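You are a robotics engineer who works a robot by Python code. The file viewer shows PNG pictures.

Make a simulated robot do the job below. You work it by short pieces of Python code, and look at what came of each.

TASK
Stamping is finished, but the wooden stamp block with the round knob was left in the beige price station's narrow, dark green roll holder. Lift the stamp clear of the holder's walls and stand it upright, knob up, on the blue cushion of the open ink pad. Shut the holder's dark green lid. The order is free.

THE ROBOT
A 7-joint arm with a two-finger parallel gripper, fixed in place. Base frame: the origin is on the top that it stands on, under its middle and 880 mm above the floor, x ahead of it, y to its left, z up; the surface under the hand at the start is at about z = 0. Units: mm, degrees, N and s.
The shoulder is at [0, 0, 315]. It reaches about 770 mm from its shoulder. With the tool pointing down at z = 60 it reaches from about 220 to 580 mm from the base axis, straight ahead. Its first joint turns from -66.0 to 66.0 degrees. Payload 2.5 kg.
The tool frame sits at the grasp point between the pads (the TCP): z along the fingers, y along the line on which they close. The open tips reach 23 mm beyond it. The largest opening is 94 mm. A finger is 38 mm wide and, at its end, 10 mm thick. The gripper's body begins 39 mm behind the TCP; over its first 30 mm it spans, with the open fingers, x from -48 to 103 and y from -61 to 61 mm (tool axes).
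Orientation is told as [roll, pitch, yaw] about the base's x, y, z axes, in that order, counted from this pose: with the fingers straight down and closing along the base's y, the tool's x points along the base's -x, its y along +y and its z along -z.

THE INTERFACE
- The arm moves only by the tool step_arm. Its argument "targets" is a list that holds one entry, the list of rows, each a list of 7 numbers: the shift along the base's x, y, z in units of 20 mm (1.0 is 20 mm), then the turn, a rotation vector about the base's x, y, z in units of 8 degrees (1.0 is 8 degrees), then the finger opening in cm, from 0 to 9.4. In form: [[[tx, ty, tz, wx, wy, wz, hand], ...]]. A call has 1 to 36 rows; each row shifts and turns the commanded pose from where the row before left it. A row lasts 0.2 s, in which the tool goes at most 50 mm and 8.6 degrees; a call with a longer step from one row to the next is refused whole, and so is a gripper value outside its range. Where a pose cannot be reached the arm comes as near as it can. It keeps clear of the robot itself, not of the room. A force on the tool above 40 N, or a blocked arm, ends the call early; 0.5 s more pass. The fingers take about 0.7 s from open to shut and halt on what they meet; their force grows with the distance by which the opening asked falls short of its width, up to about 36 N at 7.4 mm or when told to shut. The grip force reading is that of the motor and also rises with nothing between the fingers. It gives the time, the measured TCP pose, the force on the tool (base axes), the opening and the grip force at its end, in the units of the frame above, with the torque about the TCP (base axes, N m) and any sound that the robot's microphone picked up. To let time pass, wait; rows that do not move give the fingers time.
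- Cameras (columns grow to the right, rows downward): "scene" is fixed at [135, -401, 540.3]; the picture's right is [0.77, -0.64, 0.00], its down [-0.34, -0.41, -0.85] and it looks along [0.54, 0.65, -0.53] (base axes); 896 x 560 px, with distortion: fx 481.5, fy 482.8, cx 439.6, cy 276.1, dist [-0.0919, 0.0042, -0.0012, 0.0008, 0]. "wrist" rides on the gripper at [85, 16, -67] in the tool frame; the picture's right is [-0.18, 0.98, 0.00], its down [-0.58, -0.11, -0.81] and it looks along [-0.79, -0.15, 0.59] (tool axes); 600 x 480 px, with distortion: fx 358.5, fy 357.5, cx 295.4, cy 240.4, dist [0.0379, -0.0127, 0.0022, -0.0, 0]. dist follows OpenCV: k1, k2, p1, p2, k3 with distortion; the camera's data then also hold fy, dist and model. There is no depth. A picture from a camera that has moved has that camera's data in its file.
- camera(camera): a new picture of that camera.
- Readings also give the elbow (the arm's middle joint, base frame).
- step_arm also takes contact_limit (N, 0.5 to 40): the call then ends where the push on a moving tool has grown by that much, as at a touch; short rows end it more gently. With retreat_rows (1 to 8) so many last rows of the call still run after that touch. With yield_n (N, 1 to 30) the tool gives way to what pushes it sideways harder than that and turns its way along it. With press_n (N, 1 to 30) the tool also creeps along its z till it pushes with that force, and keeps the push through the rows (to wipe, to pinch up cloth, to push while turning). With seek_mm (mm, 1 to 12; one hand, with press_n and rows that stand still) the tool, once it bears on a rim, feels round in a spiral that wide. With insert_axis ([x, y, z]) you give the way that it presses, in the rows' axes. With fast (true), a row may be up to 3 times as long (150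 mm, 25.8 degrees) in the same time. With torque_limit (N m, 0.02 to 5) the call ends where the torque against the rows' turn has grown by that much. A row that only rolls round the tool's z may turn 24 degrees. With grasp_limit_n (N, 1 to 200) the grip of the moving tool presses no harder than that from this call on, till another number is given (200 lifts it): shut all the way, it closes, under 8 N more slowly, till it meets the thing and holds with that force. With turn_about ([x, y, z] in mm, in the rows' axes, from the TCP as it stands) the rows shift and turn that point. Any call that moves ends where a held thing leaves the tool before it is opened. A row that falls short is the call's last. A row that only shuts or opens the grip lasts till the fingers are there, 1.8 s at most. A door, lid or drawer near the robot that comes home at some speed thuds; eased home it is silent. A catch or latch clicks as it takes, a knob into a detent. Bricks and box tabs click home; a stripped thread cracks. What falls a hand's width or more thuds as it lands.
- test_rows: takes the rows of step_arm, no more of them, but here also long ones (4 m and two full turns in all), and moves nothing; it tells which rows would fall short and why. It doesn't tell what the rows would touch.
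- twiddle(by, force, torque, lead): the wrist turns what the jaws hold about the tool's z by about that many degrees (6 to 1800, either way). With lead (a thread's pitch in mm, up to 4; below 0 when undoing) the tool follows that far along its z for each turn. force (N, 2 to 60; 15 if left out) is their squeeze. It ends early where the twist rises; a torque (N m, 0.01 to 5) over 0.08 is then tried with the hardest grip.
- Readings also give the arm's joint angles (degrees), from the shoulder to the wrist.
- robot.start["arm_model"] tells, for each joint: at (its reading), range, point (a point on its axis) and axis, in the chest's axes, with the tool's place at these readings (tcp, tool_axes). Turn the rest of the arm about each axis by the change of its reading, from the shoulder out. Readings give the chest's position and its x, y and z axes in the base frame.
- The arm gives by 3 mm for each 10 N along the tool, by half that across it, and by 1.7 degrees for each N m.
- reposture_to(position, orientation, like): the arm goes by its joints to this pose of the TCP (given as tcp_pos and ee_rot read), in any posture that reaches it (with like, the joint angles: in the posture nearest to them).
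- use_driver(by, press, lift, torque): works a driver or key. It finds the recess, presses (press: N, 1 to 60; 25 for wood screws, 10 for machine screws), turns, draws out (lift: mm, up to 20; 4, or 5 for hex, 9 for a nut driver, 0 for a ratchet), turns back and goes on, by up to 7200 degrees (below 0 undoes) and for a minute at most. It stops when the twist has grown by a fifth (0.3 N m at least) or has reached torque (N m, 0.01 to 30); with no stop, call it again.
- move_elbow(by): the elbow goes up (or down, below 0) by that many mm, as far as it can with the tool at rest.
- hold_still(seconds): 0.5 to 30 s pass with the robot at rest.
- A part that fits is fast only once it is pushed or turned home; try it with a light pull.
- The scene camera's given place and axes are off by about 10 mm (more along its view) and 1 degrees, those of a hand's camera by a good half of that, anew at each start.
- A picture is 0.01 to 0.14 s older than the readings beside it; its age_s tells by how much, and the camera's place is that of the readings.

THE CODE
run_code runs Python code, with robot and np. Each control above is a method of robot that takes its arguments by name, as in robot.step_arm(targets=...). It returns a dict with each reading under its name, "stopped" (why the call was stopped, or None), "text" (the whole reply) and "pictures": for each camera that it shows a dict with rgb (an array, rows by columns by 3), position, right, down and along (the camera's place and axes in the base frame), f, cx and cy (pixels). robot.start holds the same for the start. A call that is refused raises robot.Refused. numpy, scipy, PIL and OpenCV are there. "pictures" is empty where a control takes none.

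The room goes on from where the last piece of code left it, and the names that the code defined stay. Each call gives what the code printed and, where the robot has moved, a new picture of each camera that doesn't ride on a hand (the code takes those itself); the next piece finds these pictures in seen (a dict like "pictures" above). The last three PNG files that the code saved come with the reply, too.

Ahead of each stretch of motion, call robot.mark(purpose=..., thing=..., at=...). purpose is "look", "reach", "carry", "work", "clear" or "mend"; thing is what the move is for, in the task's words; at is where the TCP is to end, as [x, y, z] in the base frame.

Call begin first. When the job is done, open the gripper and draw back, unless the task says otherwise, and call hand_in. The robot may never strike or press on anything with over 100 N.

Request:
begin()

```text
The code runs in /workdir/runs/start0.
time_s: 0.0
tcp_pos: [327.3, 50.6, 394.9]
ee_rot: [0.0, 0.0, 0.0]
ft_force: [-0.4, -0.1, -0.1]
moment: [0.05, -0.03, 0.02]
width: 94.0
grip_force: 0.1
joint angles: [-8.8, 1.3, 0.0, 103.3, 0.0, 75.4, 8.8]
elbow: [35.6, 6.2, 613.8]
chest position: [1.8, -0.1, 313.9]
chest axes: [[1.0, 0.0, 0.0], [0.0, 1.0, 0.0], [0.0, 0.0, 1.0]]
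at 0 s; pictures: scene
```

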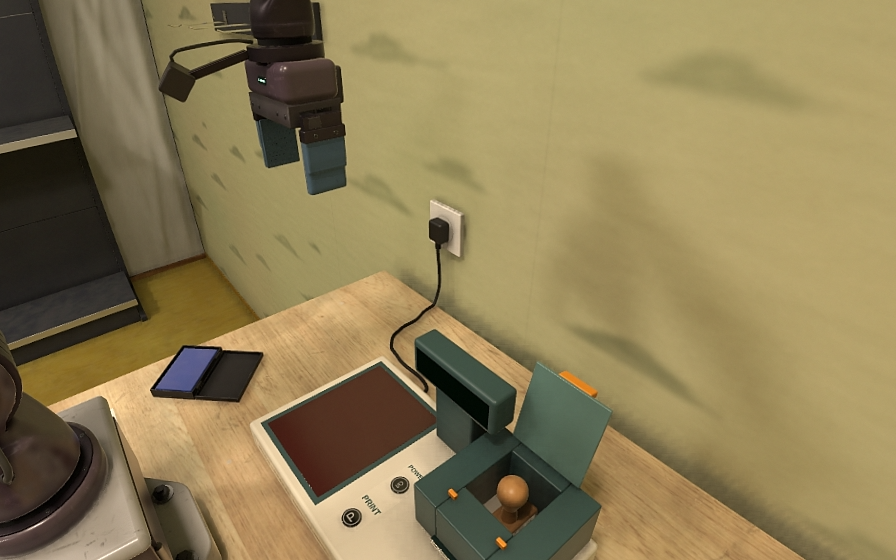

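```python
from PIL import Image
import cv2, json
print(robot.start.keys())
print(robot.start['text'])
print(robot.start['arm_model'])
s=robot.camera(camera='scene'); w=robot.camera(camera='wrist')
S0=s['pictures']['scene']; W0=w['pictures']['wrist']
for P in (S0,W0):
    print({k:v for k,v in P.items() if k!='rgb'})
Image.fromarray(W0['rgb']).save('w0.png')
Image.fromarray(S0['rgb']).crop((390,310,640,560)).resize((1000,1000),Image.BICUBIC).save('s0a.png')
Image.fromarray(S0['rgb']).crop((130,320,290,420)).resize((1120,700),Image.BICUBIC).save('s0b.png')
```

```text
dict_keys(['stopped', 'text', 'time_s', 'tcp_pos', 'ee_rot', 'ft_force', 'moment', 'width', 'grip_force', 'joint angles', 'elbow', 'chest position', 'chest axes', 'pictures', 'arm_model'])
time_s: 0.0
tcp_pos: [327.3, 50.6, 394.9]
ee_rot: [0.0, 0.0, 0.0]
ft_force: [-0.4, -0.1, -0.1]
moment: [0.05, -0.03, 0.02]
width: 94.0
grip_force: 0.1
joint angles: [-8.8, 1.3, 0.0, 103.3, 0.0, 75.4, 8.8]
elbow: [35.6, 6.2, 613.8]
chest position: [1.8, -0.1, 313.9]
chest axes: [[1.0, 0.0, 0.0], [0.0, 1.0, 0.0], [0.0, 0.0, 1.0]]
{'at': [-8.82, 1.27, -0.02, 103.33, 0.0, 75.4, 8.81], 'range': [[-64.0, 64.0], [-84.0, 118.0], [-147.0, 147.0], [2.0, 147.0], [-164.0, 164.0], [-115.0, 115.0], [-172.0, 172.0]], 'point': [[0.0, 0.0, -115.0], [0.0, 0.0, 0.0], [2.0, 0.3, 90.0], [33.6, 5.2, 299.3], [132.2, 20.5, 301.6], [327.3, 50.7, 250.2], [327.3, 50.7, 186.2]], 'axis': [[0.0, 0.0, -1.0], [-0.1533, 0.9882, 0.0], [0.0219, 0.0034, 0.9998], [-0.153, 0.9882, 0.0], [0.9563, 0.1481, -0.252], [-0.153, 0.9882, -0.0001], [0.0001, -0.0001, -1.0]], 'slides': [False, False, False, False, False, False, False], 'tcp': [327.3, 50.7, 79.2], 'tool_axes': [[-1.0, 0.0002, -0.0001], [0.0002, 1.0, -0.0001], [0.0001, -0.0001, -1.0]]}
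{'position': array([ 135. , -401. ,  540.3]), 'right': array([ 0.7717, -0.636 ,  0.    ]), 'down': array([-0.3382, -0.4104, -0.8469]), 'along': array([ 0.5386,  0.6535, -0.5318]), 'f': 481.5, 'cx': 439.6, 'cy': 276.1, 'fy': 482.8, 'dist': array([-0.0919,  0.0042, -0.0012,  0.0008,  0.    ]), 'model': 'radial', 'age_s': 0.1}
{'position': array([244. ,  64.6, 461.9]), 'right': array([ 0.1853,  0.9827, -0.0015]), 'down': array([ 0.5818, -0.1084,  0.8061]), 'along': array([ 0.7919, -0.1502, -0.5918]), 'f': 358.5, 'cx': 295.4, 'cy': 240.4, 'fy': 357.5, 'dist': array([ 0.0379, -0.0127,  0.0022, -0.    ,  0.    ]), 'model': 'radial', 'age_s': 0.114}
at 0 s; pictures: w0.png, s0a.png, s0b.png
```

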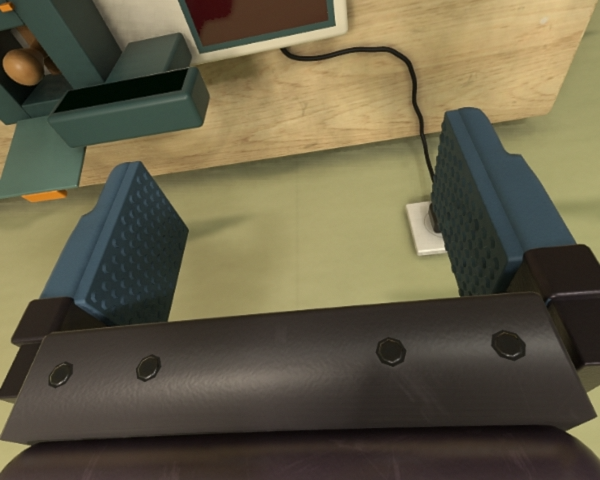

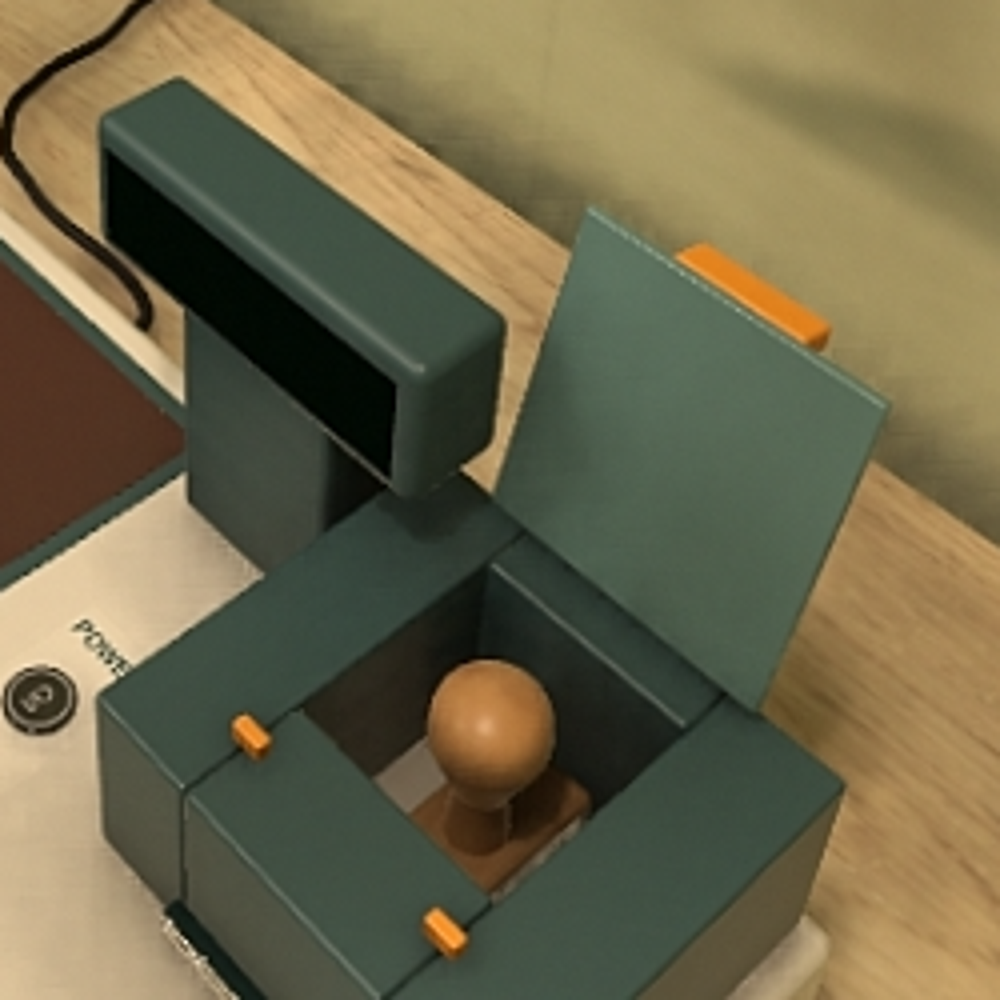

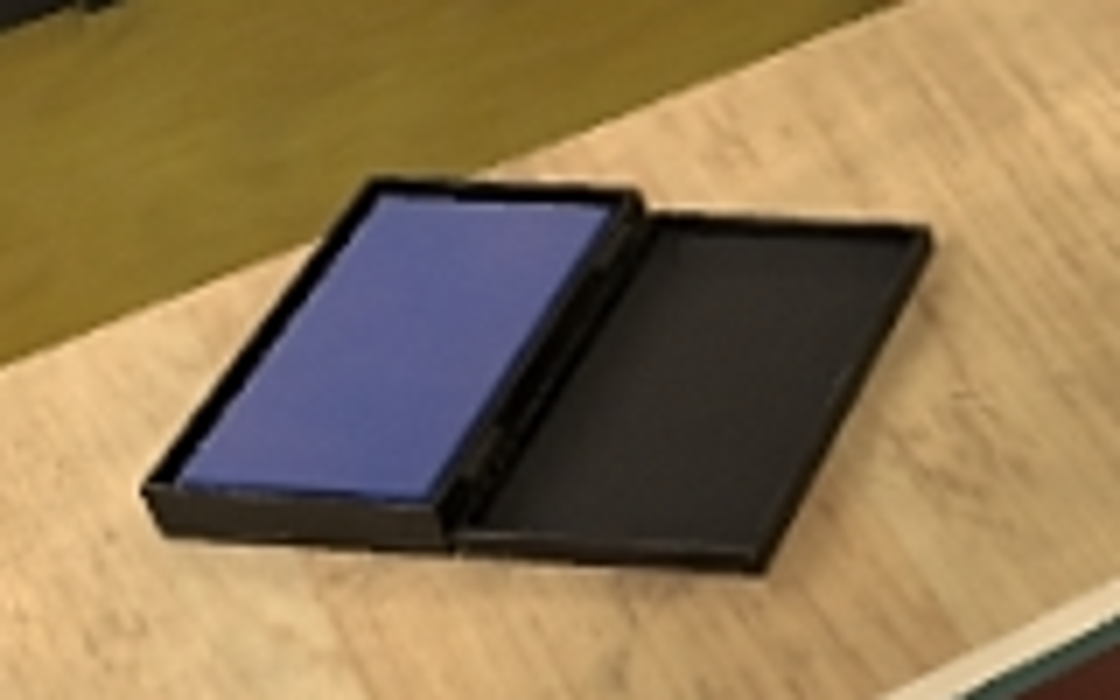

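```python
def K(P): return np.array([[P['f'],0,P['cx']],[0,P['fy'],P['cy']],[0,0,1.]])
def Rm(P): return np.array([P['right'],P['down'],P['along']])
def ray(P,uv):
    n=cv2.undistortPointsIter(np.array([[uv]],float),K(P),np.array(P['dist']),None,None,(3,100,1e-9))[0,0]
    d=Rm(P).T@np.array([n[0],n[1],1]); return np.array(P['position'],float),d/np.linalg.norm(d)
def onz(P,uv,z):
    o,d=ray(P,uv); return o+d*(z-o[2])/d[2]
def proj(P,X):
    X=np.atleast_2d(np.array(X,float)); c=(X-P['position'])@Rm(P).T
    return cv2.projectPoints(c,np.zeros(3),np.zeros(3),K(P),np.array(P['dist']))[0][:,0]
def tri(*obs):
    A=np.zeros((3,3));b=np.zeros(3);rs=[ray(P,uv) for P,uv in obs]
    for o,d in rs:
        M=np.eye(3)-np.outer(d,d);A+=M;b+=M@o
    X=np.linalg.solve(A,b)
    return X.round(1),[round(float(np.linalg.norm(np.cross(X-o,d))),1) for o,d in rs]
def crop(P,box,sc,name,gam=1.0):
    im=(255*(P['rgb']/255.)**gam).astype(np.uint8)
    Image.fromarray(im).crop(box).resize(((box[2]-box[0])*sc,(box[3]-box[1])*sc),Image.BICUBIC).save(name)
np.set_printoptions(suppress=True,precision=2)
crop(W0,(0,0,240,220),5,'w0a.png',0.7)
crop(S0,(400,420,620,560),6,'s0a.png',0.7)
sa=lambda x,y:(390+x/4-.5,310+y/4-.5)
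print('knob',tri((S0,sa(491,724)),(W0,(22,67))))
```

```text
knob (array([ 373.2, -229.6,  115.2]), [4.0, 4.0])
at 0 s; pictures: w0a.png, s0a.png
```

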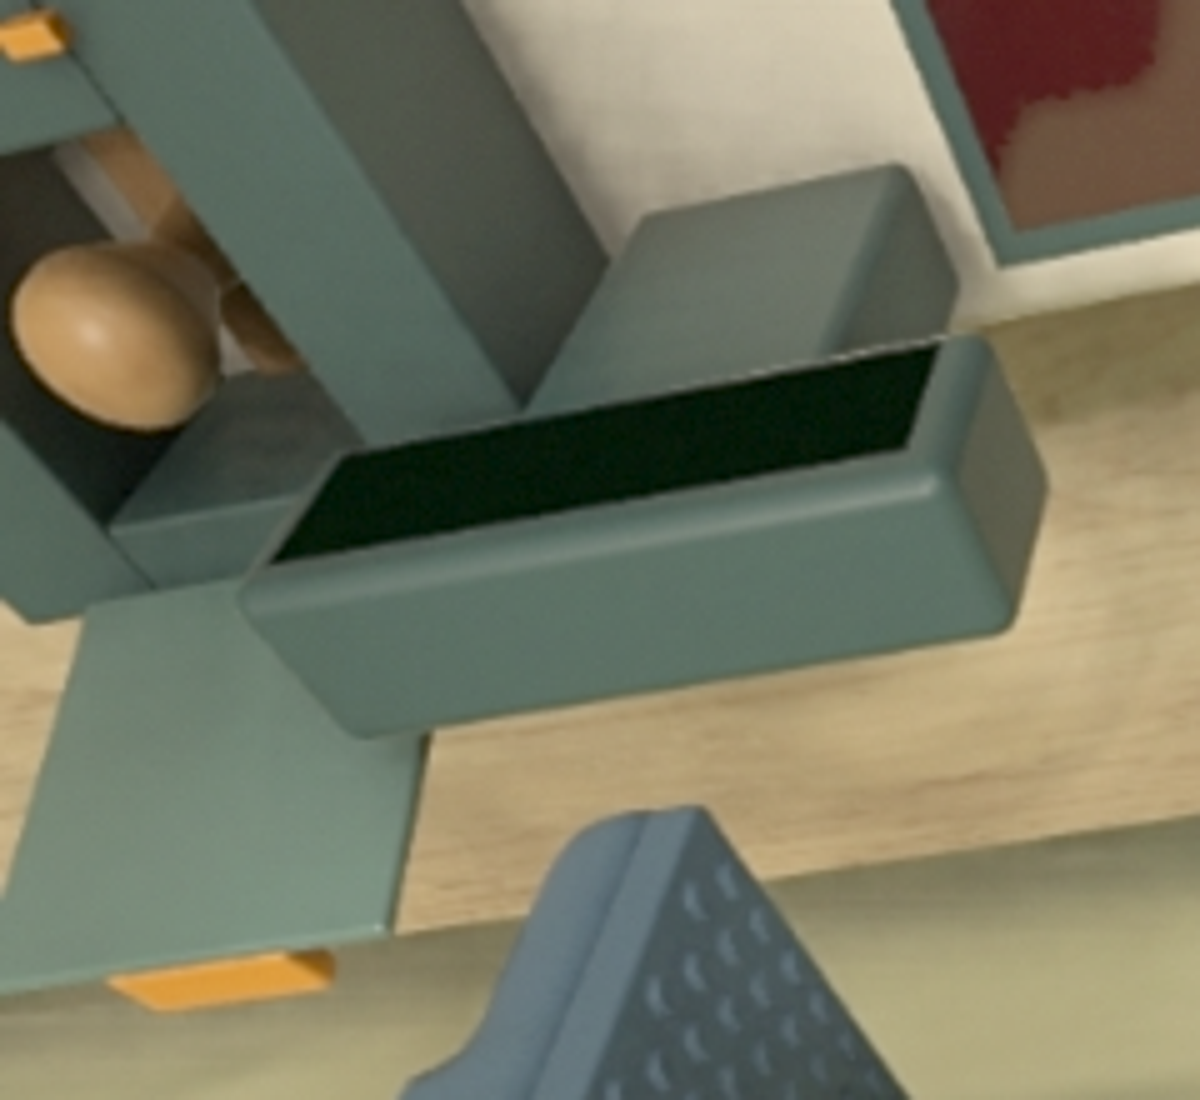

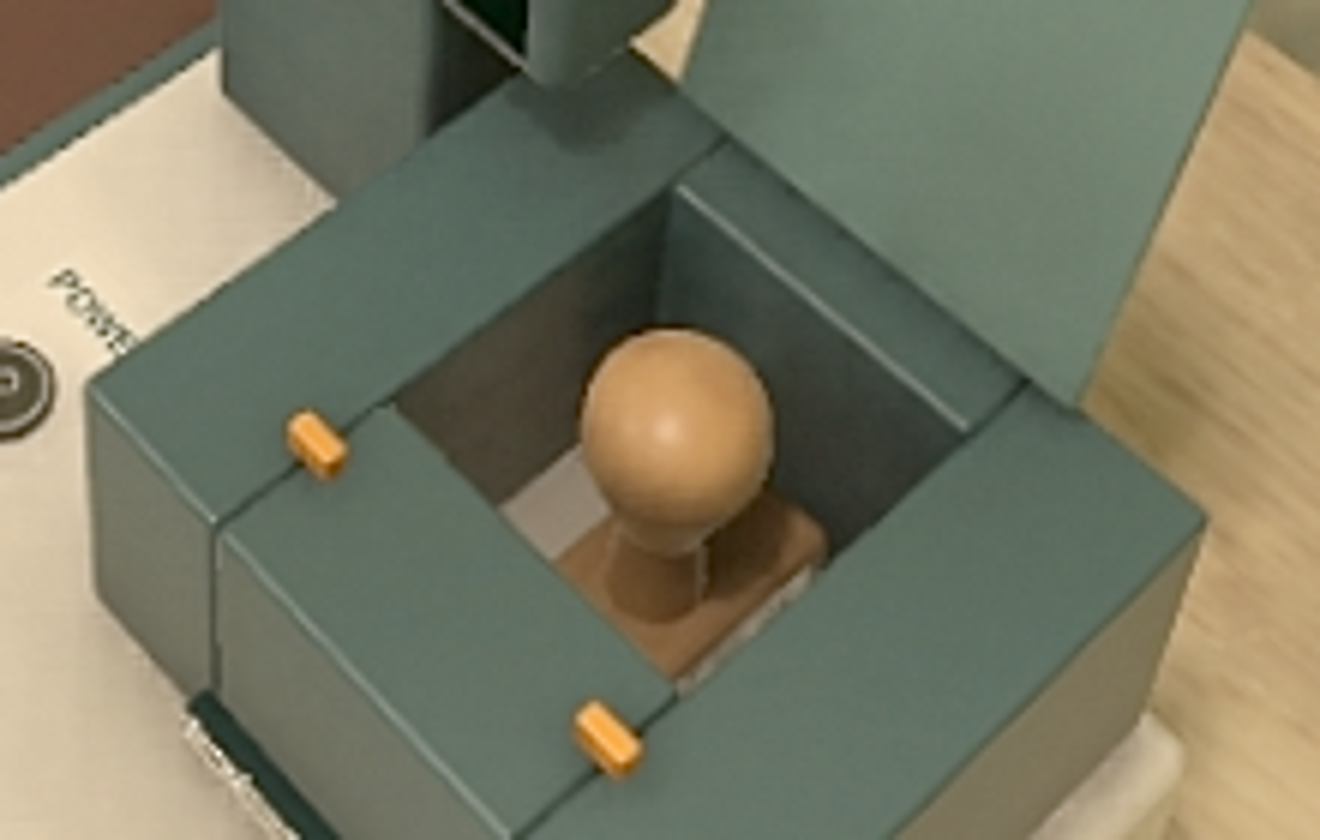

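```python
sb=lambda x,y:(400+x/6-.5,420+y/6-.5)
wa=lambda x,y:(x/5-.5,y/5-.5)
pairs={'knob':(sb(677,425),wa(115,337)),
'well far right':(sb(967,432),wa(108,527)),
'well near left':(sb(390,402),wa(123,122)),
'lid top left':(sa(590,207),wa(390,932)),
'lid bottom right':(sb(1076,408),wa(88,606)),
'box far right':(sb(1208,515),wa(28,622)),
'catchL':(sb(317,437),wa(30,30)),
'screen TL':(sa(107,148),wa(908,447)),
'screen TR':(sa(396,381),wa(272,563)),
'screen BR':(sa(392,478),wa(343,457)),
'screen BL':(sa(107,240),wa(942,342)),
'plate far right':((436,427),wa(1000,268)),
'plate far left':((382.5,361.5),(335,25)),
'socket TL':((430,200),(414,254)),
}
for k,(a,b) in pairs.items(): print(k,tri((S0,a),(W0,b)))
for z in (100,110,120):
    print(z)
    for k,p in {'nl':sb(390,402),'fl':sb(680,184),'fr':sb(967,432),'nr':sb(678,690),'o nl':sb(87,383),'o fl':sb(632,45),'o fr':sb(1208,515),'hingeL':sb(680,85),'hingeR':sb(1076,408)}.items(): print(' ',k,onz(S0,p,z))
sp=lambda x,y:(130+x/7-.5,320+y/7-.5)
for p in [(378,195),(612,207),(430,500),(178,483)]: print(onz(S0,sp(*p),10))
for p in [(372,178),(640,190),(440,508),(142,488)]: print(onz(S0,sp(*p),14))
for p in [(160,535),(450,553),(765,577)]: print(onz(S0,sp(*p),0))
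for p in [(384,271),(783,558),(60,403)]: print(onz(S0,p,0))
for p in [(549,113),(100,184),(594,3)]: print(onz(W0,p,0))
crop(S0,(140,0,380,210),5,'s0h.png',0.7)
```

```text
knob (array([ 373.5, -229.4,  114.9]), [3.9, 3.9])
well far right (array([ 408.4, -261.7,  116.1]), [4.0, 4.0])
well near left (array([ 339.5, -196.6,  116.3]), [4.0, 4.0])
lid top left (array([ 444.4, -183.8,  214.3]), [4.1, 4.1])
lid bottom right (array([ 420.3, -273.2,  124.1]), [4.0, 4.0])
box far right (array([ 425.8, -297.2,  116.3]), [4.0, 4.0])
catchL (array([ 323.2, -196.6,  121.7]), [3.6, 3.6])
screen TL (array([386.1, -58.8, 182.5]), [3.9, 3.9])
screen TR (array([ 386.7, -175.6,  183.8]), [3.7, 3.7])
screen BR (array([ 387.2, -177. ,  148.9]), [4.0, 4.0])
screen BL (array([385.6, -59.2, 148.3]), [4.8, 4.8])
plate far right (array([408.8, -76. ,  52.6]), [12.4, 12.4])
plate far left (array([418.6,  73.6,  47.9]), [4.2, 4.2])
socket TL (array([552. , 124.6, 258.3]), [4.9, 4.9])
100
  nl [ 342.86 -188.87  100.  ]
  fl [ 414.15 -189.17  100.  ]
  fr [ 413.85 -256.74  100.  ]
  nr [ 342.86 -256.79  100.  ]
  o nl [ 305.08 -152.96  100.  ]
  o fl [ 430.84 -160.61  100.  ]
  o fr [ 431.94 -293.43  100.  ]
  hingeL [ 430.86 -173.3   100.  ]
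  hingeR [ 431.73 -266.09  100.  ]
110
  nl [ 338.14 -193.69  110.  ]
  fl [ 407.81 -193.98  110.  ]
  fr [ 407.51 -260.01  110.  ]
  nr [ 338.14 -260.07  110.  ]
  o nl [ 301.22 -158.59  110.  ]
  o fl [ 424.12 -166.07  110.  ]
  o fr [ 425.19 -295.88  110.  ]
  hingeL [ 424.14 -178.47  110.  ]
  hingeR [ 424.99 -269.16  110.  ]
120
  nl [ 333.42 -198.51  120.  ]
  fl [ 401.47 -198.79  120.  ]
  fr [ 401.18 -263.29  120.  ]
  nr [ 333.42 -263.34  120.  ]
  o nl [ 297.35 -164.22  120.  ]
  o fl [ 417.4  -171.53  120.  ]
  o fr [ 418.45 -298.32  120.  ]
  hingeL [ 417.42 -183.64  120.  ]
  hingeR [ 418.25 -272.22  120.  ]
[185.81 353.02  10.  ]
[231.3  311.67  10.  ]
[165.82 238.    10.  ]
[120.75 278.87  10.  ]
[186.02 354.99  14.  ]
[238.19 308.31  14.  ]
[166.67 229.32  14.  ]
[113.78 277.16  14.  ]
[113.11 276.98   0.  ]
[165.22 230.63   0.  ]
[219.13 180.23   0.  ]
[603.04 354.79   0.  ]
[ 599.44 -455.43    0.  ]
[-15.16 352.72   0.  ]
[621.43 365.85  -0.  ]
[ 630.69 -362.56    0.  ]
[476.94 362.17   0.  ]
at 0 s; pictures: s0h.png
```

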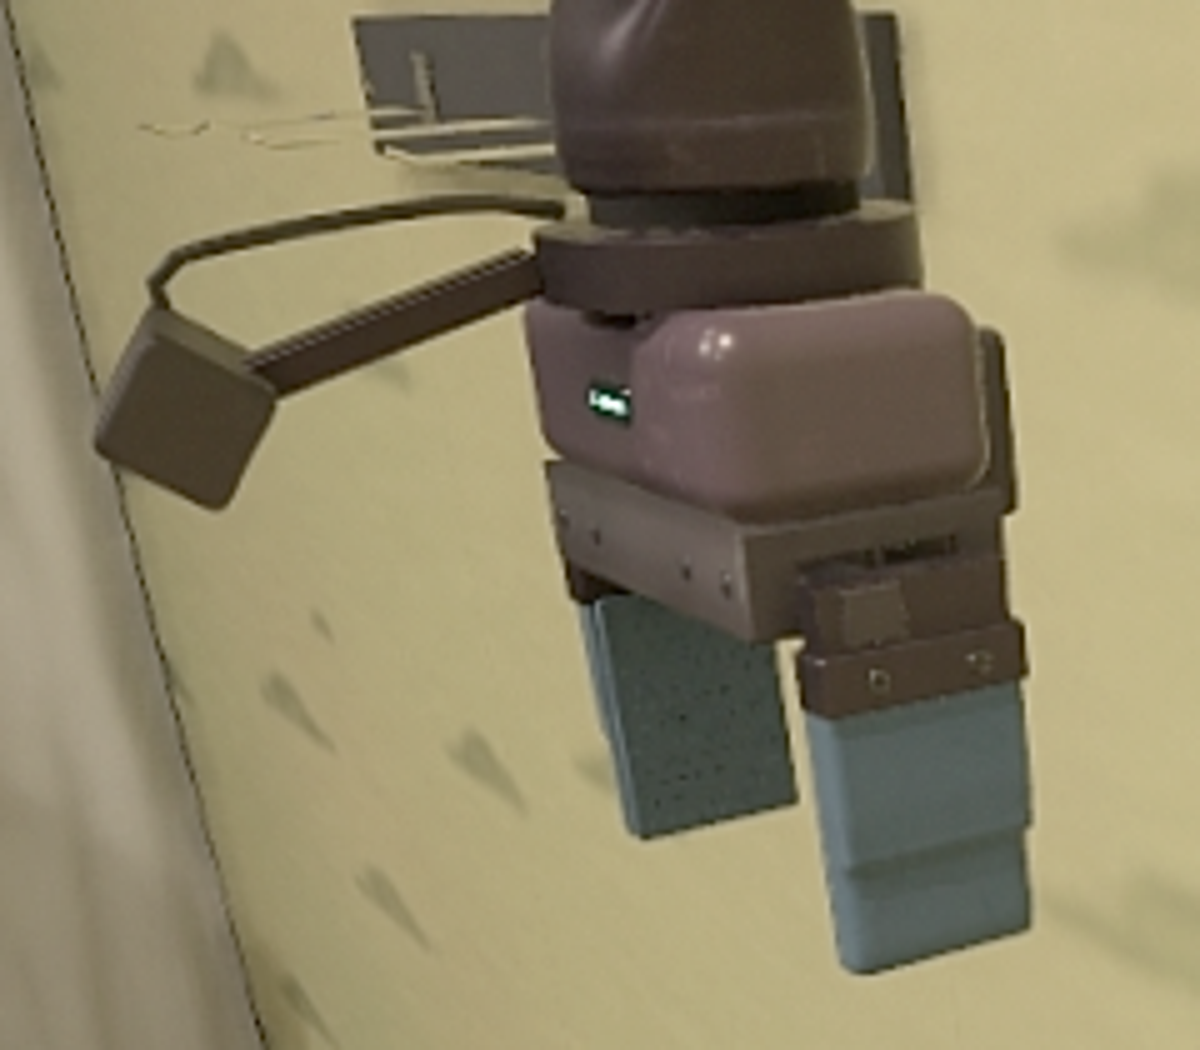

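```python
from scipy.spatial.transform import Rotation as Ro
R0=np.diag([-1.,1,-1])
def Rt(rpy): return Ro.from_euler('xyz',rpy,degrees=True).as_matrix()@R0
T0=np.array(w['tcp_pos']) if 'tcp_pos' in w else np.array(robot.start['tcp_pos'])
print(w.keys(),T0)
sh=lambda x,y:(140+x/5-.5,y/5-.5)
for t in [(19,47,23),(-19,47,23),(19,-47,23),(-19,-47,23),(19,-57,23),(-19,-57,23),(19,57,23)]:
    X=T0+R0@np.array(t); u=proj(S0,X)[0]
    print(t,(u+.5-[140,0])*5,proj(W0,X)[0])
print('cam in tool',R0.T@(W0['position']-T0))
for k,a,b in [('rail -y low',(752,643),(48,335)),('rail -y up',(747,530),(0,440)),('rail +y up',(545,462),(597,417)),('s1',(729,585),(60,374)),('s2',(686,571),(148,367)),('s3',(597,537),(390,351)),('s4',(563,520),(508,344))]:
    X,e=tri((S0,sh(*a)),(W0,b)); print(k,R0.T@(X-T0),e)
crop(W0,(0,140,220,360),5,'a.png',0.6)
crop(W0,(400,90,600,320),5,'b.png',0.6)
```

```text
dict_keys(['stopped', 'text', 'taken', 'pictures']) [327.3  50.6 394.9]
(19, 47, 23) [647.79 819.82] [457.72  99.78]
(-19, 47, 23) [809.35 781.89] [439.04 194.36]
(19, -47, 23) [842.21 944.38] [142.8  149.95]
(-19, -47, 23) [1019.05  896.64] [193.   224.42]
(19, -57, 23) [866.35 959.85] [113.51 154.41]
(-19, -57, 23) [1044.88  910.81] [169.5  227.28]
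(19, 57, 23) [630.06 808.46] [497.28  93.23]
cam in tool [ 83.3  14.  -67. ]
rail -y low [ 26.3 -46.3 -37.4] [2.7, 2.7]
rail -y up [ 25.3 -47.  -55.9] [1.7, 1.7]
rail +y up [ 29.3  40.4 -56. ] [1.9, 1.9]
s1 [ 26.7 -39.6 -45.8] [2.1, 2.1]
s2 [ 27.4 -22.4 -45.7] [2.4, 2.4]
s3 [ 28.7  17.8 -45.8] [2.6, 2.6]
s4 [ 29.5  33.9 -46.2] [2.3, 2.3]
at 0 s; pictures: a.png, b.png
```

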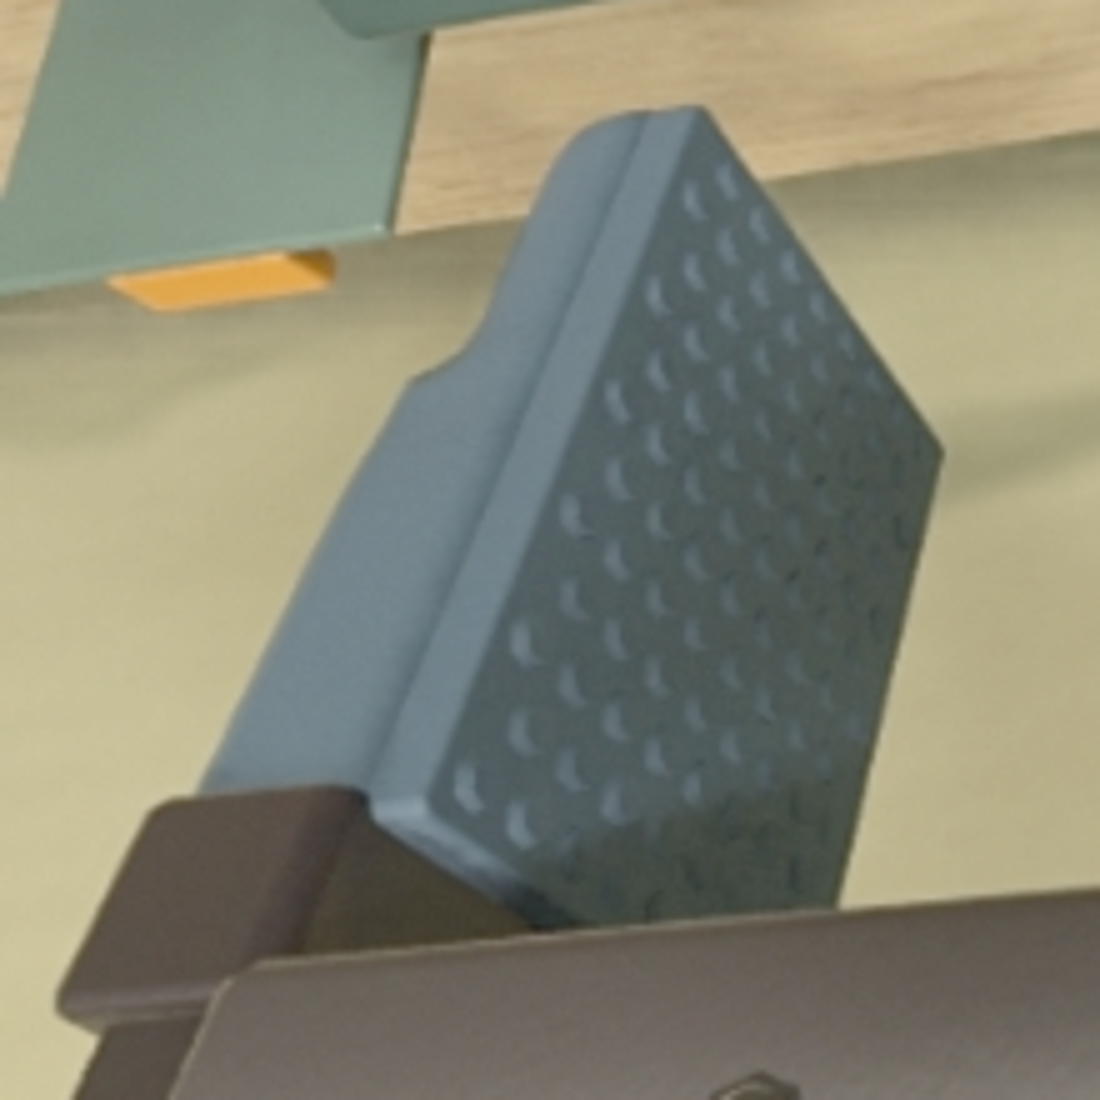

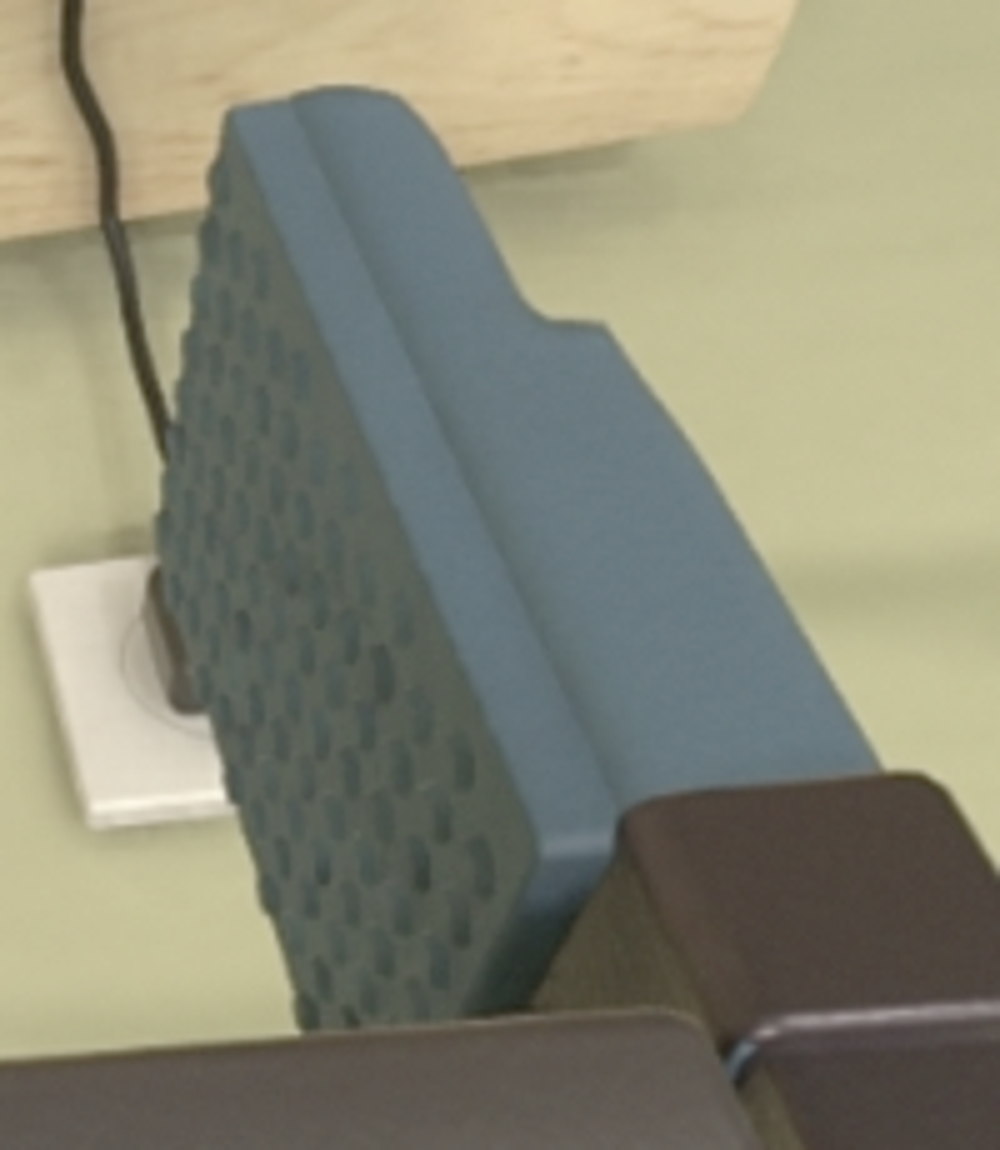

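```python
from scipy.optimize import least_squares
W0['tcp']=T0; W0['Rt']=Rt(robot.start['ee_rot']); W0['kind']='w'; S0['kind']='s'
Rwc=Rm(W0)@W0['Rt']   # tool->cam
def orth(R): u,_,v=np.linalg.svd(R); return u@v
Rwc=orth(Rwc); Rs=orth(Rm(S0))
def adj(P,c):
    Q=dict(P)
    if P['kind']=='s':
        R=Ro.from_rotvec(np.radians(c[3:6])).as_matrix()@Rs; Q['position']=np.array([135,-401,540.3])+c[:3]
    else:
        R=Ro.from_rotvec(np.radians(c[9:12])).as_matrix()@Rwc@P['Rt'].T; Q['position']=P['tcp']+P['Rt']@(np.array([84,15,-67.])+c[6:9])
    Q['right'],Q['down'],Q['along']=R; return Q
obs={k:[(S0,a),(W0,b)] for k,(a,b) in pairs.items() if k!='plate far right'}
obs['table corner']=[(S0,(384,271)),(W0,(549,113))]
for k,a,b in [('s1',(729,585),(60,374)),('s2',(686,571),(148,367)),('s3',(597,537),(390,351)),('s4',(563,520),(508,344))]: obs[k]=[(S0,sh(*a)),(W0,b)]
obs['well far left']=[(S0,sb(680,184))]; obs['well near right']=[(S0,sb(678,690))]
obs['box near left']=[(S0,sb(87,383))]
obs['lid top right']=[(S0,sa(889,405))]
obs['tA']=[(S0,(783,558))]; obs['tB']=[(S0,(60,403))]; obs['tC']=[(W0,(100,184.5))]; obs['tD']=[(W0,(594,3))]
tl=lambda t:T0+R0@np.array(t,float)
known=[(W0,(140.3,160.6),tl((19,-47.4,23))),(W0,(188.5,230),tl((-19,-47.4,23))),(W0,(445.3,110.8),tl((19,47.4,23))),
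(S0,sh(640,840),tl((19,47.4,23))),(S0,sh(798,801),tl((-19,47.4,23))),(S0,sh(860,976),tl((19,-57,23))),(S0,sh(1032,929),tl((-19,-57,23)))]
def cons(X,yaw):
    c,s_=np.cos(yaw),np.sin(yaw); L=lambda k:np.array([c*X[k][0]+s_*X[k][1],-s_*X[k][0]+c*X[k][1],X[k][2]])
    r=[]
    def eq(ks,i,sg=.3,F=L):
        ks=[k for k in ks if k in X]
        for k in ks[1:]: r.append((F(k)[i]-F(ks[0])[i])/sg)
    eq(['well far right','well near left','well far left','well near right','box far right','box near left','box near right'],2)
    eq(['well far right','well far left'],0);eq(['well near right','well near left'],0)
    eq(['well far right','well near right'],1);eq(['well far left','well near left'],1)
    eq(['screen TL','screen TR','screen BL','screen BR'],0);eq(['screen TL','screen TR'],2);eq(['screen BL','screen BR'],2)
    eq(['screen TL','screen BL'],1);eq(['screen TR','screen BR'],1)
    eq(['lid top left','lid top right'],2);eq(['lid top left','lid top right'],0);eq(['lid bottom right','lid top right'],1,.6)
    for k in ['table corner','tA','tB','tC','tD']: r.append(X[k][2]/1.)
    G=lambda k:X[k]
    eq(['table corner','tA','tC'],0,3,G);eq(['table corner','tB','tD'],1,3,G)
    eq(['s1','s2','s3','s4'],0,.2,G);eq(['s1','s2','s3','s4'],2,.2,G)
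    r.append((X['s1'][1]+X['s4'][1]-2*T0[1])/.5);r.append((X['s2'][1]+X['s3'][1]-2*T0[1])/.5)
    return r
def BA(verbose=True):
    ks=list(obs)
    x0=np.concatenate([np.zeros(13)]+[tri(*obs[k])[0] if len(obs[k])>1 else onz(*obs[k][0],0 if k[0]=='t' else 116) for k in ks])
    def f(x):
        c=x[:12]; X={k:x[13+3*i:16+3*i] for i,k in enumerate(ks)}; cache={}
        def A(P):
            if id(P) not in cache: cache[id(P)]=adj(P,c)
            return cache[id(P)]
        r=list(c/np.array([8,8,8,.8,.8,.8,4,4,4,.6,.6,.6]))
        for k in ks:
            for P,uv in obs[k]: r+=list((proj(A(P),X[k])[0]-uv)/.7)
        for P,uv,Y in known: r+=list((proj(A(P),Y)[0]-uv)/(1.5 if P['kind']=='w' else 1))
        return np.array(r+cons(X,np.radians(x[12])))
    s=least_squares(f,x0,loss='soft_l1',x_scale='jac')
    x=s.x; X={k:x[13+3*i:16+3*i] for i,k in enumerate(ks)}
    if verbose:
        print('cost',s.cost,x[:13])
        for k in ks: print(k,X[k],[np.round(np.linalg.norm(proj(adj(P,x),X[k])[0]-uv),1) for P,uv in obs[k]])
        print([np.round(proj(adj(P,x),Y)[0]-uv,1) for P,uv,Y in known])
    return x[:12],X
cal,X=BA()
Sa=adj(S0,cal);Wa=adj(W0,cal)
print('disp corners',tri((Sa,sa(507,318)),(Wa,wa(355,742))),tri((Sa,sa(415,375)),(Wa,wa(240,600))))
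print('tab',tri((Sa,sa(700,243)),(Wa,wa(312,990))),tri((Sa,sa(830,327)),(Wa,wa(158,1010))))
for p in [(378,195),(612,207),(430,500),(178,483)]: print(onz(Sa,sp(*p),10))
for p in [(372,178),(640,190),(440,508),(142,488)]: print(onz(Sa,sp(*p),14))
for p in [(160,535),(450,553),(765,577)]: print(onz(Sa,sp(*p),0))
# gripper body, on plane tool y=-44
for k,p in {'rail front low':(752,643),'rail front up':(747,530),'plate low':(1013,513),'plate top':(1003,332),'body top back':(975,300),'body front':(690,500)}.items():
    o,d=ray(Sa,sh(*p))
    print(k,[R0.T@(o+d*(T0[1]+yy-o[1])/d[1]-T0) for yy in (-44,-30)])
```

```text
cost 13.37615395589236 [-2.59 -3.83 -0.24 -0.56 -0.21 -0.36  1.96  2.48 -0.79 -0.41  0.31 -0.22
 -0.1 ]
knob [ 371.06 -229.24  113.39] [np.float64(0.2), np.float64(0.1)]
well far right [ 406.07 -262.13  114.61] [np.float64(0.2), np.float64(0.2)]
well near left [ 337.11 -195.99  114.66] [np.float64(0.4), np.float64(0.1)]
lid top left [ 443.6  -184.74  212.6 ] [np.float64(0.3), np.float64(0.6)]
lid bottom right [ 417.83 -273.75  122.4 ] [np.float64(0.2), np.float64(0.1)]
box far right [ 423.08 -298.02  114.6 ] [np.float64(0.1), np.float64(0.1)]
catchL [ 320.54 -195.75  120.57] [np.float64(0.6), np.float64(0.4)]
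screen TL [385.45 -57.64 181.84] [np.float64(0.1), np.float64(0.3)]
screen TR [ 385.29 -176.2   181.88] [np.float64(0.7), np.float64(0.2)]
screen BR [ 385.31 -176.34  147.51] [np.float64(0.5), np.float64(0.4)]
screen BL [385.37 -57.68 147.49] [np.float64(0.9), np.float64(0.3)]
plate far left [417.35  75.86  48.98] [np.float64(0.8), np.float64(0.4)]
socket TL [556.74 127.5  257.15] [np.float64(0.2), np.float64(0.1)]
table corner [615.61 365.84   0.2 ] [np.float64(0.2), np.float64(0.3)]
s1 [301.5   11.25 441.87] [np.float64(0.6), np.float64(0.1)]
s2 [301.48  29.03 441.85] [np.float64(0.1), np.float64(0.1)]
s3 [301.49  72.08 441.86] [np.float64(0.5), np.float64(0.0)]
s4 [301.46  89.87 441.82] [np.float64(0.4), np.float64(0.1)]
well far left [ 406.25 -196.13  114.64] [np.float64(0.6)]
well near right [ 336.95 -262.    114.6 ] [np.float64(0.3)]
box near left [ 300.99 -160.39  114.61] [np.float64(0.0)]
lid top right [ 443.42 -273.64  212.59] [np.float64(0.2)]
tA [ 599.92 -457.11   -0.3 ] [np.float64(0.3)]
tB [-12.83 364.95  -0.14] [np.float64(0.1)]
tC [ 620.09 -358.96    0.23] [np.float64(0.3)]
tD [472.89 364.49  -0.09] [np.float64(0.1)]
[array([-1.4, -0.5]), array([0.7, 1.1]), array([-0.2, -0.2]), array([0. , 0.1]), array([0.4, 0.3]), array([-0.3,  0.2]), array([ 0.7, -0.2])]
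disp corners (array([ 418. , -182.5,  188.4]), [0.2, 0.2]) (array([ 386.9, -180.9,  188.1]), [0.5, 0.5])
tab (array([ 455.3, -211. ,  212. ]), [0.7, 0.7]) (array([ 457.4, -248.5,  209.4]), [0.4, 0.4])
[190.74 364.56  10.  ]
[236.56 322.01  10.  ]
[169.65 246.59  10.  ]
[124.31 288.53  10.  ]
[190.96 366.62  14.  ]
[243.51 318.58  14.  ]
[170.44 237.72  14.  ]
[117.24 286.81  14.  ]
[116.61 286.55   0.  ]
[169.02 239.     0.  ]
[223.16 187.36   0.  ]
rail front low [array([ 24.57, -44.  , -37.7 ]), array([ 18.77, -30.  , -34.05])]
rail front up [array([ 22.46, -44.  , -57.01]), array([ 16.59, -30.  , -54.01])]
plate low [array([-30.  , -44.  , -52.13]), array([-37.65, -30.  , -48.97])]
plate top [array([-31.36, -44.  , -83.99]), array([-39.06, -30.  , -81.91])]
body top back [array([-26.31, -44.  , -89.95]), array([-33.84, -30.  , -88.07])]
body front [array([ 31.94, -44.  , -63.53]), array([ 26.4 , -30.  , -60.75])]
at 0 s; pictures: none, as the robot has not moved
```

```python
from scipy.spatial.transform import Slerp
from scipy.interpolate import CubicSpline, PchipInterpolator
RX=lambda a:Ro.from_euler('x',a,degrees=True);RY=lambda a:Ro.from_euler('y',a,degrees=True);RZ=lambda a:Ro.from_euler('z',a,degrees=True)
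cur=dict(p=T0.copy(),R=Ro.identity(),g=9.4)
def ease(n,a=.25):
    t=(np.arange(n)+.5)/n; v=np.minimum(1,np.minimum(t,1-t)/a); return np.cumsum(v)/v.sum()
def torows(poses,st=None):
    st=st or cur; p,R=st['p'],st['R']; rows=[]
    for q,Q,g in poses:
        rows.append([float(v) for v in list((np.array(q)-p)/20)+list((Q*R.inv()).as_rotvec(degrees=True)/8)+[g]]); p,R=np.array(q),Q
    return rows
def line(p,R,g,n,st=None,a=.25):
    st=st or cur; d=(R*st['R'].inv()).as_rotvec()
    return [(st['p']+(np.array(p)-st['p'])*s,Ro.from_rotvec(d*s)*st['R'],g) for s in ease(n,a)]
def run(poses,**kw):
    global last
    r=robot.step_arm(targets=[torows(poses)],**kw); last=r; print(r['text'])
    if r['stopped']: cur.update(p=np.array(r['tcp_pos']),R=Ro.from_euler('xyz',r['ee_rot'],degrees=True),g=poses[-1][2])
    else: cur.update(p=np.array(poses[-1][0],float),R=poses[-1][1],g=poses[-1][2])
    print('cmd',cur['p'],cur['R'].as_euler('xyz',degrees=True)); return r
def wpic():
    P=robot.camera(camera='wrist')['pictures']['wrist']; P['kind']='w'; P['tcp']=np.array(last['tcp_pos']); P['Rt']=Rt(last['ee_rot']); return P
def spic():
    P=robot.camera(camera='scene')['pictures']['scene']; P['kind']='s'; return P
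Rg=RX(10)*RZ(90); up=Rg.apply([0,0,1]); knob=X['knob'].copy()
ps=line(knob+up*105,Rg,4.0,15)
rows=torows(ps); print(np.abs(np.array(rows)).max(0))
Rp=RZ(48.7)*Rg
more=[(knob+up*11,Rg,4.),(knob+up*11+[0,0,110],Rg,4.),([300,0,260],RZ(20)*Rg,4.),([180,305,150],Rp,4.),([180,305,85],Rp,4.)]
print(robot.test_rows(targets=[torows(ps+more)])['text'])
```

```text
[0.19 1.32 0.79 0.09 0.09 1.   4.  ]
every row is in reach
at 0 s; pictures: scene
```

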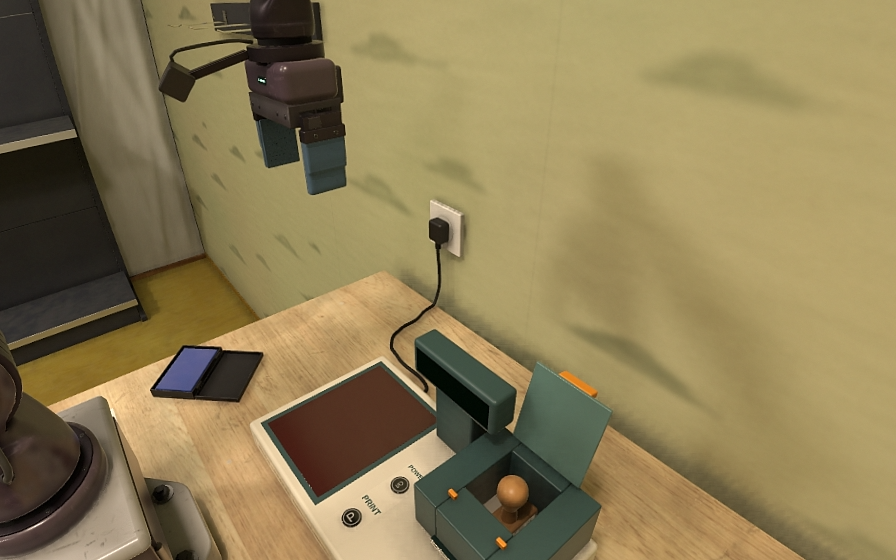

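```python
robot.mark(purpose='reach',thing='wooden stamp block with the round knob',at=[float(v) for v in (knob+up*11).round(1)])
run(ps)
W1=wpic(); S1=spic()
crop(W1,(0,0,600,480),2,'w1.png',0.7)
```

```text
time_s: 3.4
tcp_pos: [371.4, -247.4, 215.8]
ee_rot: [-0.1, -10.1, 90.2]
ft_force: [0.0, -0.3, 0.0]
moment: [0.04, 0.01, -0.03]
width: 39.7
grip_force: 0.0
joint angles: [34.3, 37.4, -3.5, 88.2, 11.6, 61.2, -133.5]
elbow: [168.6, -115.9, 538.0]
joints allow a turn about the tool's z of: [340.0, -60.0]
chest position: [1.8, -0.1, 313.9]
chest axes: [[1.0, 0.0, 0.0], [0.0, 1.0, 0.0], [0.0, 0.0, 1.0]]
cmd [ 371.06 -247.47  216.79] [  0. -10.  90.]
at 3 s; pictures: scene, w1.png
```

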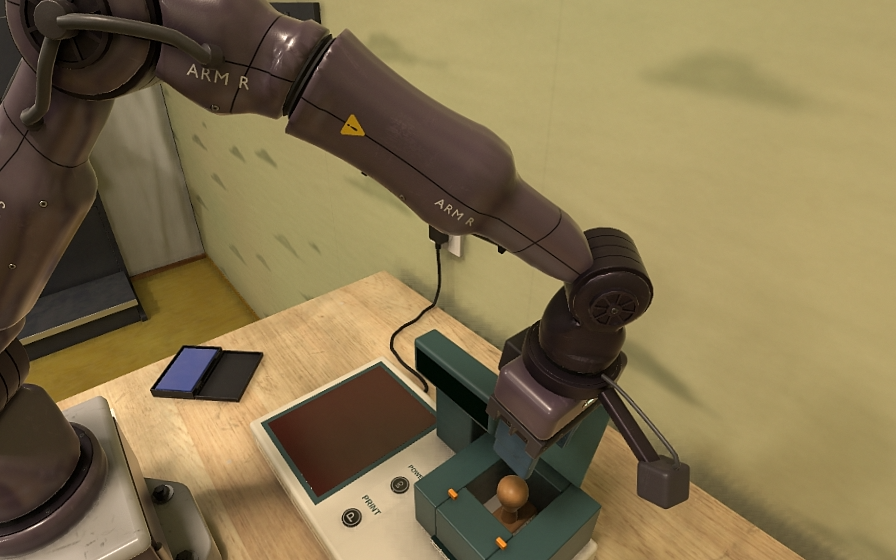

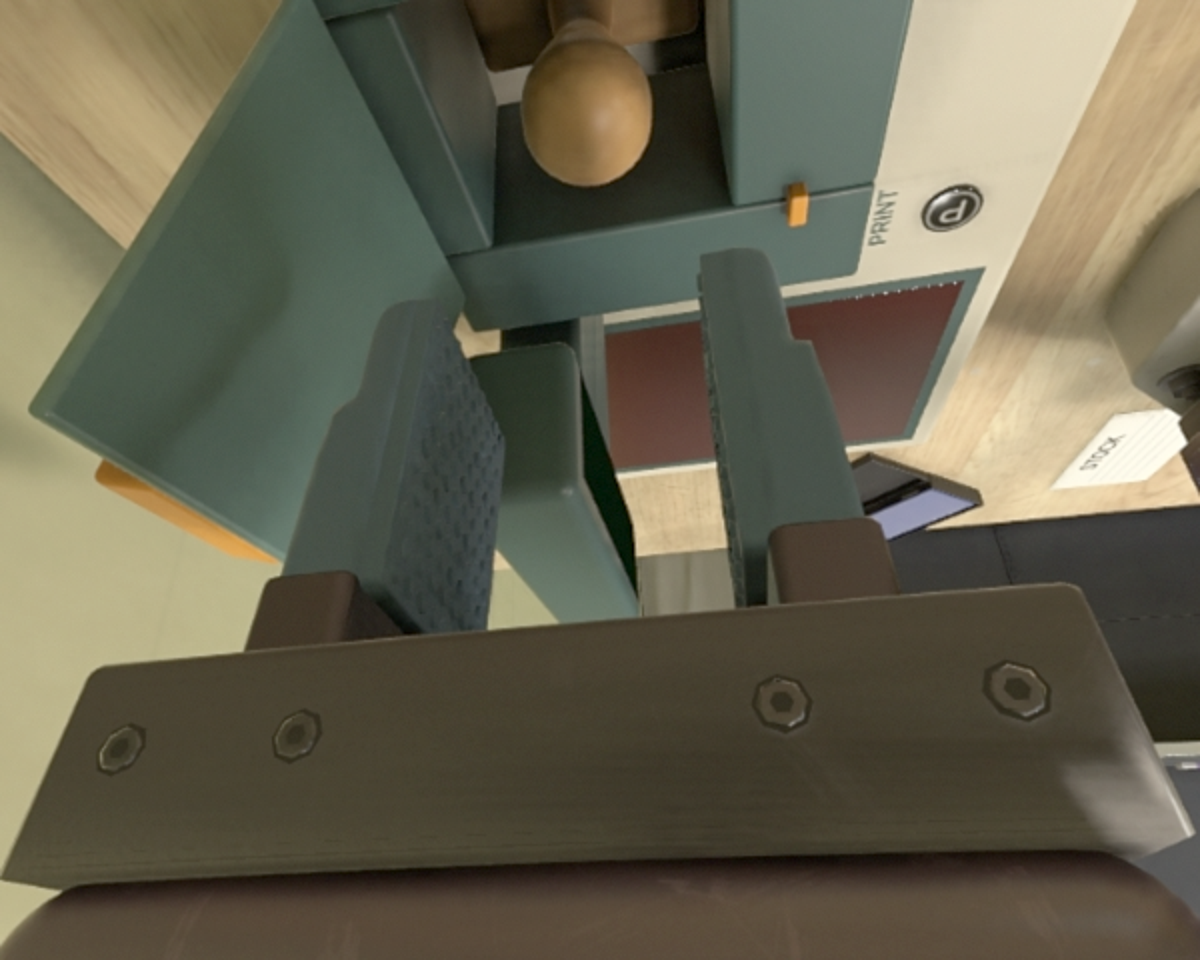

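```python
w2=lambda x,y:(x/2-.5,y/2-.5)
new={'knob':(587,111),'well far left':(490,247),'well near left':(735,206),'well far right':(394,10),'box near left':(858,275),'catchL':(798,207),'lid top right':(48,418),'screen TR':(584,478),'screen BR':(580,376)}
for k,p in new.items():
    print(k,(proj(adj(W1,cal),X[k])[0]+.5)*2,p)
    obs[k].append((W1,w2(*p)))
obs['pad nl']=[(S0,sp(142,488)),(W1,w2(983,504))]
obs['padlid']=[(S0,sp(765,577)),(W1,w2(868,453))]
tl1=lambda t:W1['tcp']+W1['Rt']@np.array(t,float)
known+=[(W1,w2(699,254),tl1((19,20.3,23))),(W1,w2(504,439),tl1((-19,-20.3,23)))]
cal,X=BA()
Sa=adj(S0,cal);Wb=adj(W1,cal)
o,d1=ray(Wb,w2(522,110));o,d2=ray(Wb,w2(653,110));print('knob dia',2*np.sin(np.arccos(d1@d2)/2)*np.linalg.norm(X['knob']-o))
crop(W1,(210,0,390,130),6,'a.png',0.5)
crop(W1,(400,200,520,290),9,'b.png',0.6)
crop(S1,(470,300,700,540),5,'c.png',0.6)
```

```text
knob [592.03 126.59] (587, 111)
well far left [493.35 253.3 ] (490, 247)
well near left [737.16 213.15] (735, 206)
well far right [394.55  20.81] (394, 10)
box near left [857.16 281.46] (858, 275)
catchL [803.34 219.2 ] (798, 207)
lid top right [ 36.6 422.3] (48, 418)
screen TR [584.38 483.53] (584, 478)
screen BR [581.16 376.89] (580, 376)
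cost 27.59181533729154 [-5.13 -5.31 -0.64 -0.71 -0.36 -0.39  2.39  2.6  -1.02 -0.27  0.36 -0.44
 -0.45]
knob [ 371.62 -230.92  110.44] [np.float64(1.5), np.float64(0.2), np.float64(0.4)]
well far right [ 405.93 -263.28  113.12] [np.float64(0.1), np.float64(0.4), np.float64(0.9)]
well near left [ 337.28 -196.5   113.14] [np.float64(0.3), np.float64(0.1), np.float64(0.1)]
lid top left [ 443.07 -185.52  212.06] [np.float64(0.4), np.float64(1.2)]
lid bottom right [ 417.92 -274.49  121.19] [np.float64(0.5), np.float64(0.2)]
box far right [ 423.26 -299.19  113.11] [np.float64(0.1), np.float64(0.1)]
catchL [ 321.04 -196.74  117.87] [np.float64(1.1), np.float64(0.7), np.float64(0.6)]
screen TL [386.2  -57.81 180.88] [np.float64(0.1), np.float64(0.3)]
screen TR [ 385.37 -176.64  180.91] [np.float64(0.5), np.float64(0.2), np.float64(0.1)]
screen BR [ 385.42 -176.68  147.29] [np.float64(1.2), np.float64(0.1), np.float64(0.8)]
screen BL [386.02 -57.82 147.21] [np.float64(1.4), np.float64(0.2)]
plate far left [418.83  76.34  47.9 ] [np.float64(0.6), np.float64(0.3)]
socket TL [558.01 127.28 257.7 ] [np.float64(0.3), np.float64(0.2)]
table corner [618.47 366.77   0.28] [np.float64(0.4), np.float64(0.6)]
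s1 [301.04  11.19 442.2 ] [np.float64(0.5), np.float64(0.3)]
s2 [301.02  29.   442.17] [np.float64(0.2), np.float64(0.1)]
s3 [301.06  72.06 442.27] [np.float64(0.6), np.float64(0.2)]
s4 [301.05  89.83 442.26] [np.float64(0.3), np.float64(0.1)]
well far left [ 406.67 -197.05  113.19] [np.float64(0.5), np.float64(0.5)]
well near right [ 336.72 -262.74  113.1 ] [np.float64(0.2)]
box near left [ 300.47 -160.65  113.18] [np.float64(0.4), np.float64(0.3)]
lid top right [ 442.19 -273.94  212.03] [np.float64(1.4), np.float64(0.5)]
tA [ 599.21 -459.13   -0.3 ] [np.float64(0.3)]
tB [-12.11 365.36  -0.21] [np.float64(0.2)]
tC [ 620.42 -359.68    0.15] [np.float64(0.2)]
tD [475.42 365.8   -0.07] [np.float64(0.1)]
pad nl [117.47 288.61  12.01] [np.float64(0.4), np.float64(0.4)]
padlid [224.23 189.62  -1.83] [np.float64(0.3), np.float64(0.3)]
[array([-0.8, -0.2]), array([1.2, 0.8]), array([-1. , -0.9]), array([0.2, 0.2]), array([0.5, 0.5]), array([ 0., -0.]), array([ 0.7, -0.3]), array([-0.8, -0.3]), array([2. , 3.6])]
knob dia 31.264644636728576
at 3 s; pictures: a.png, b.png, c.png
```

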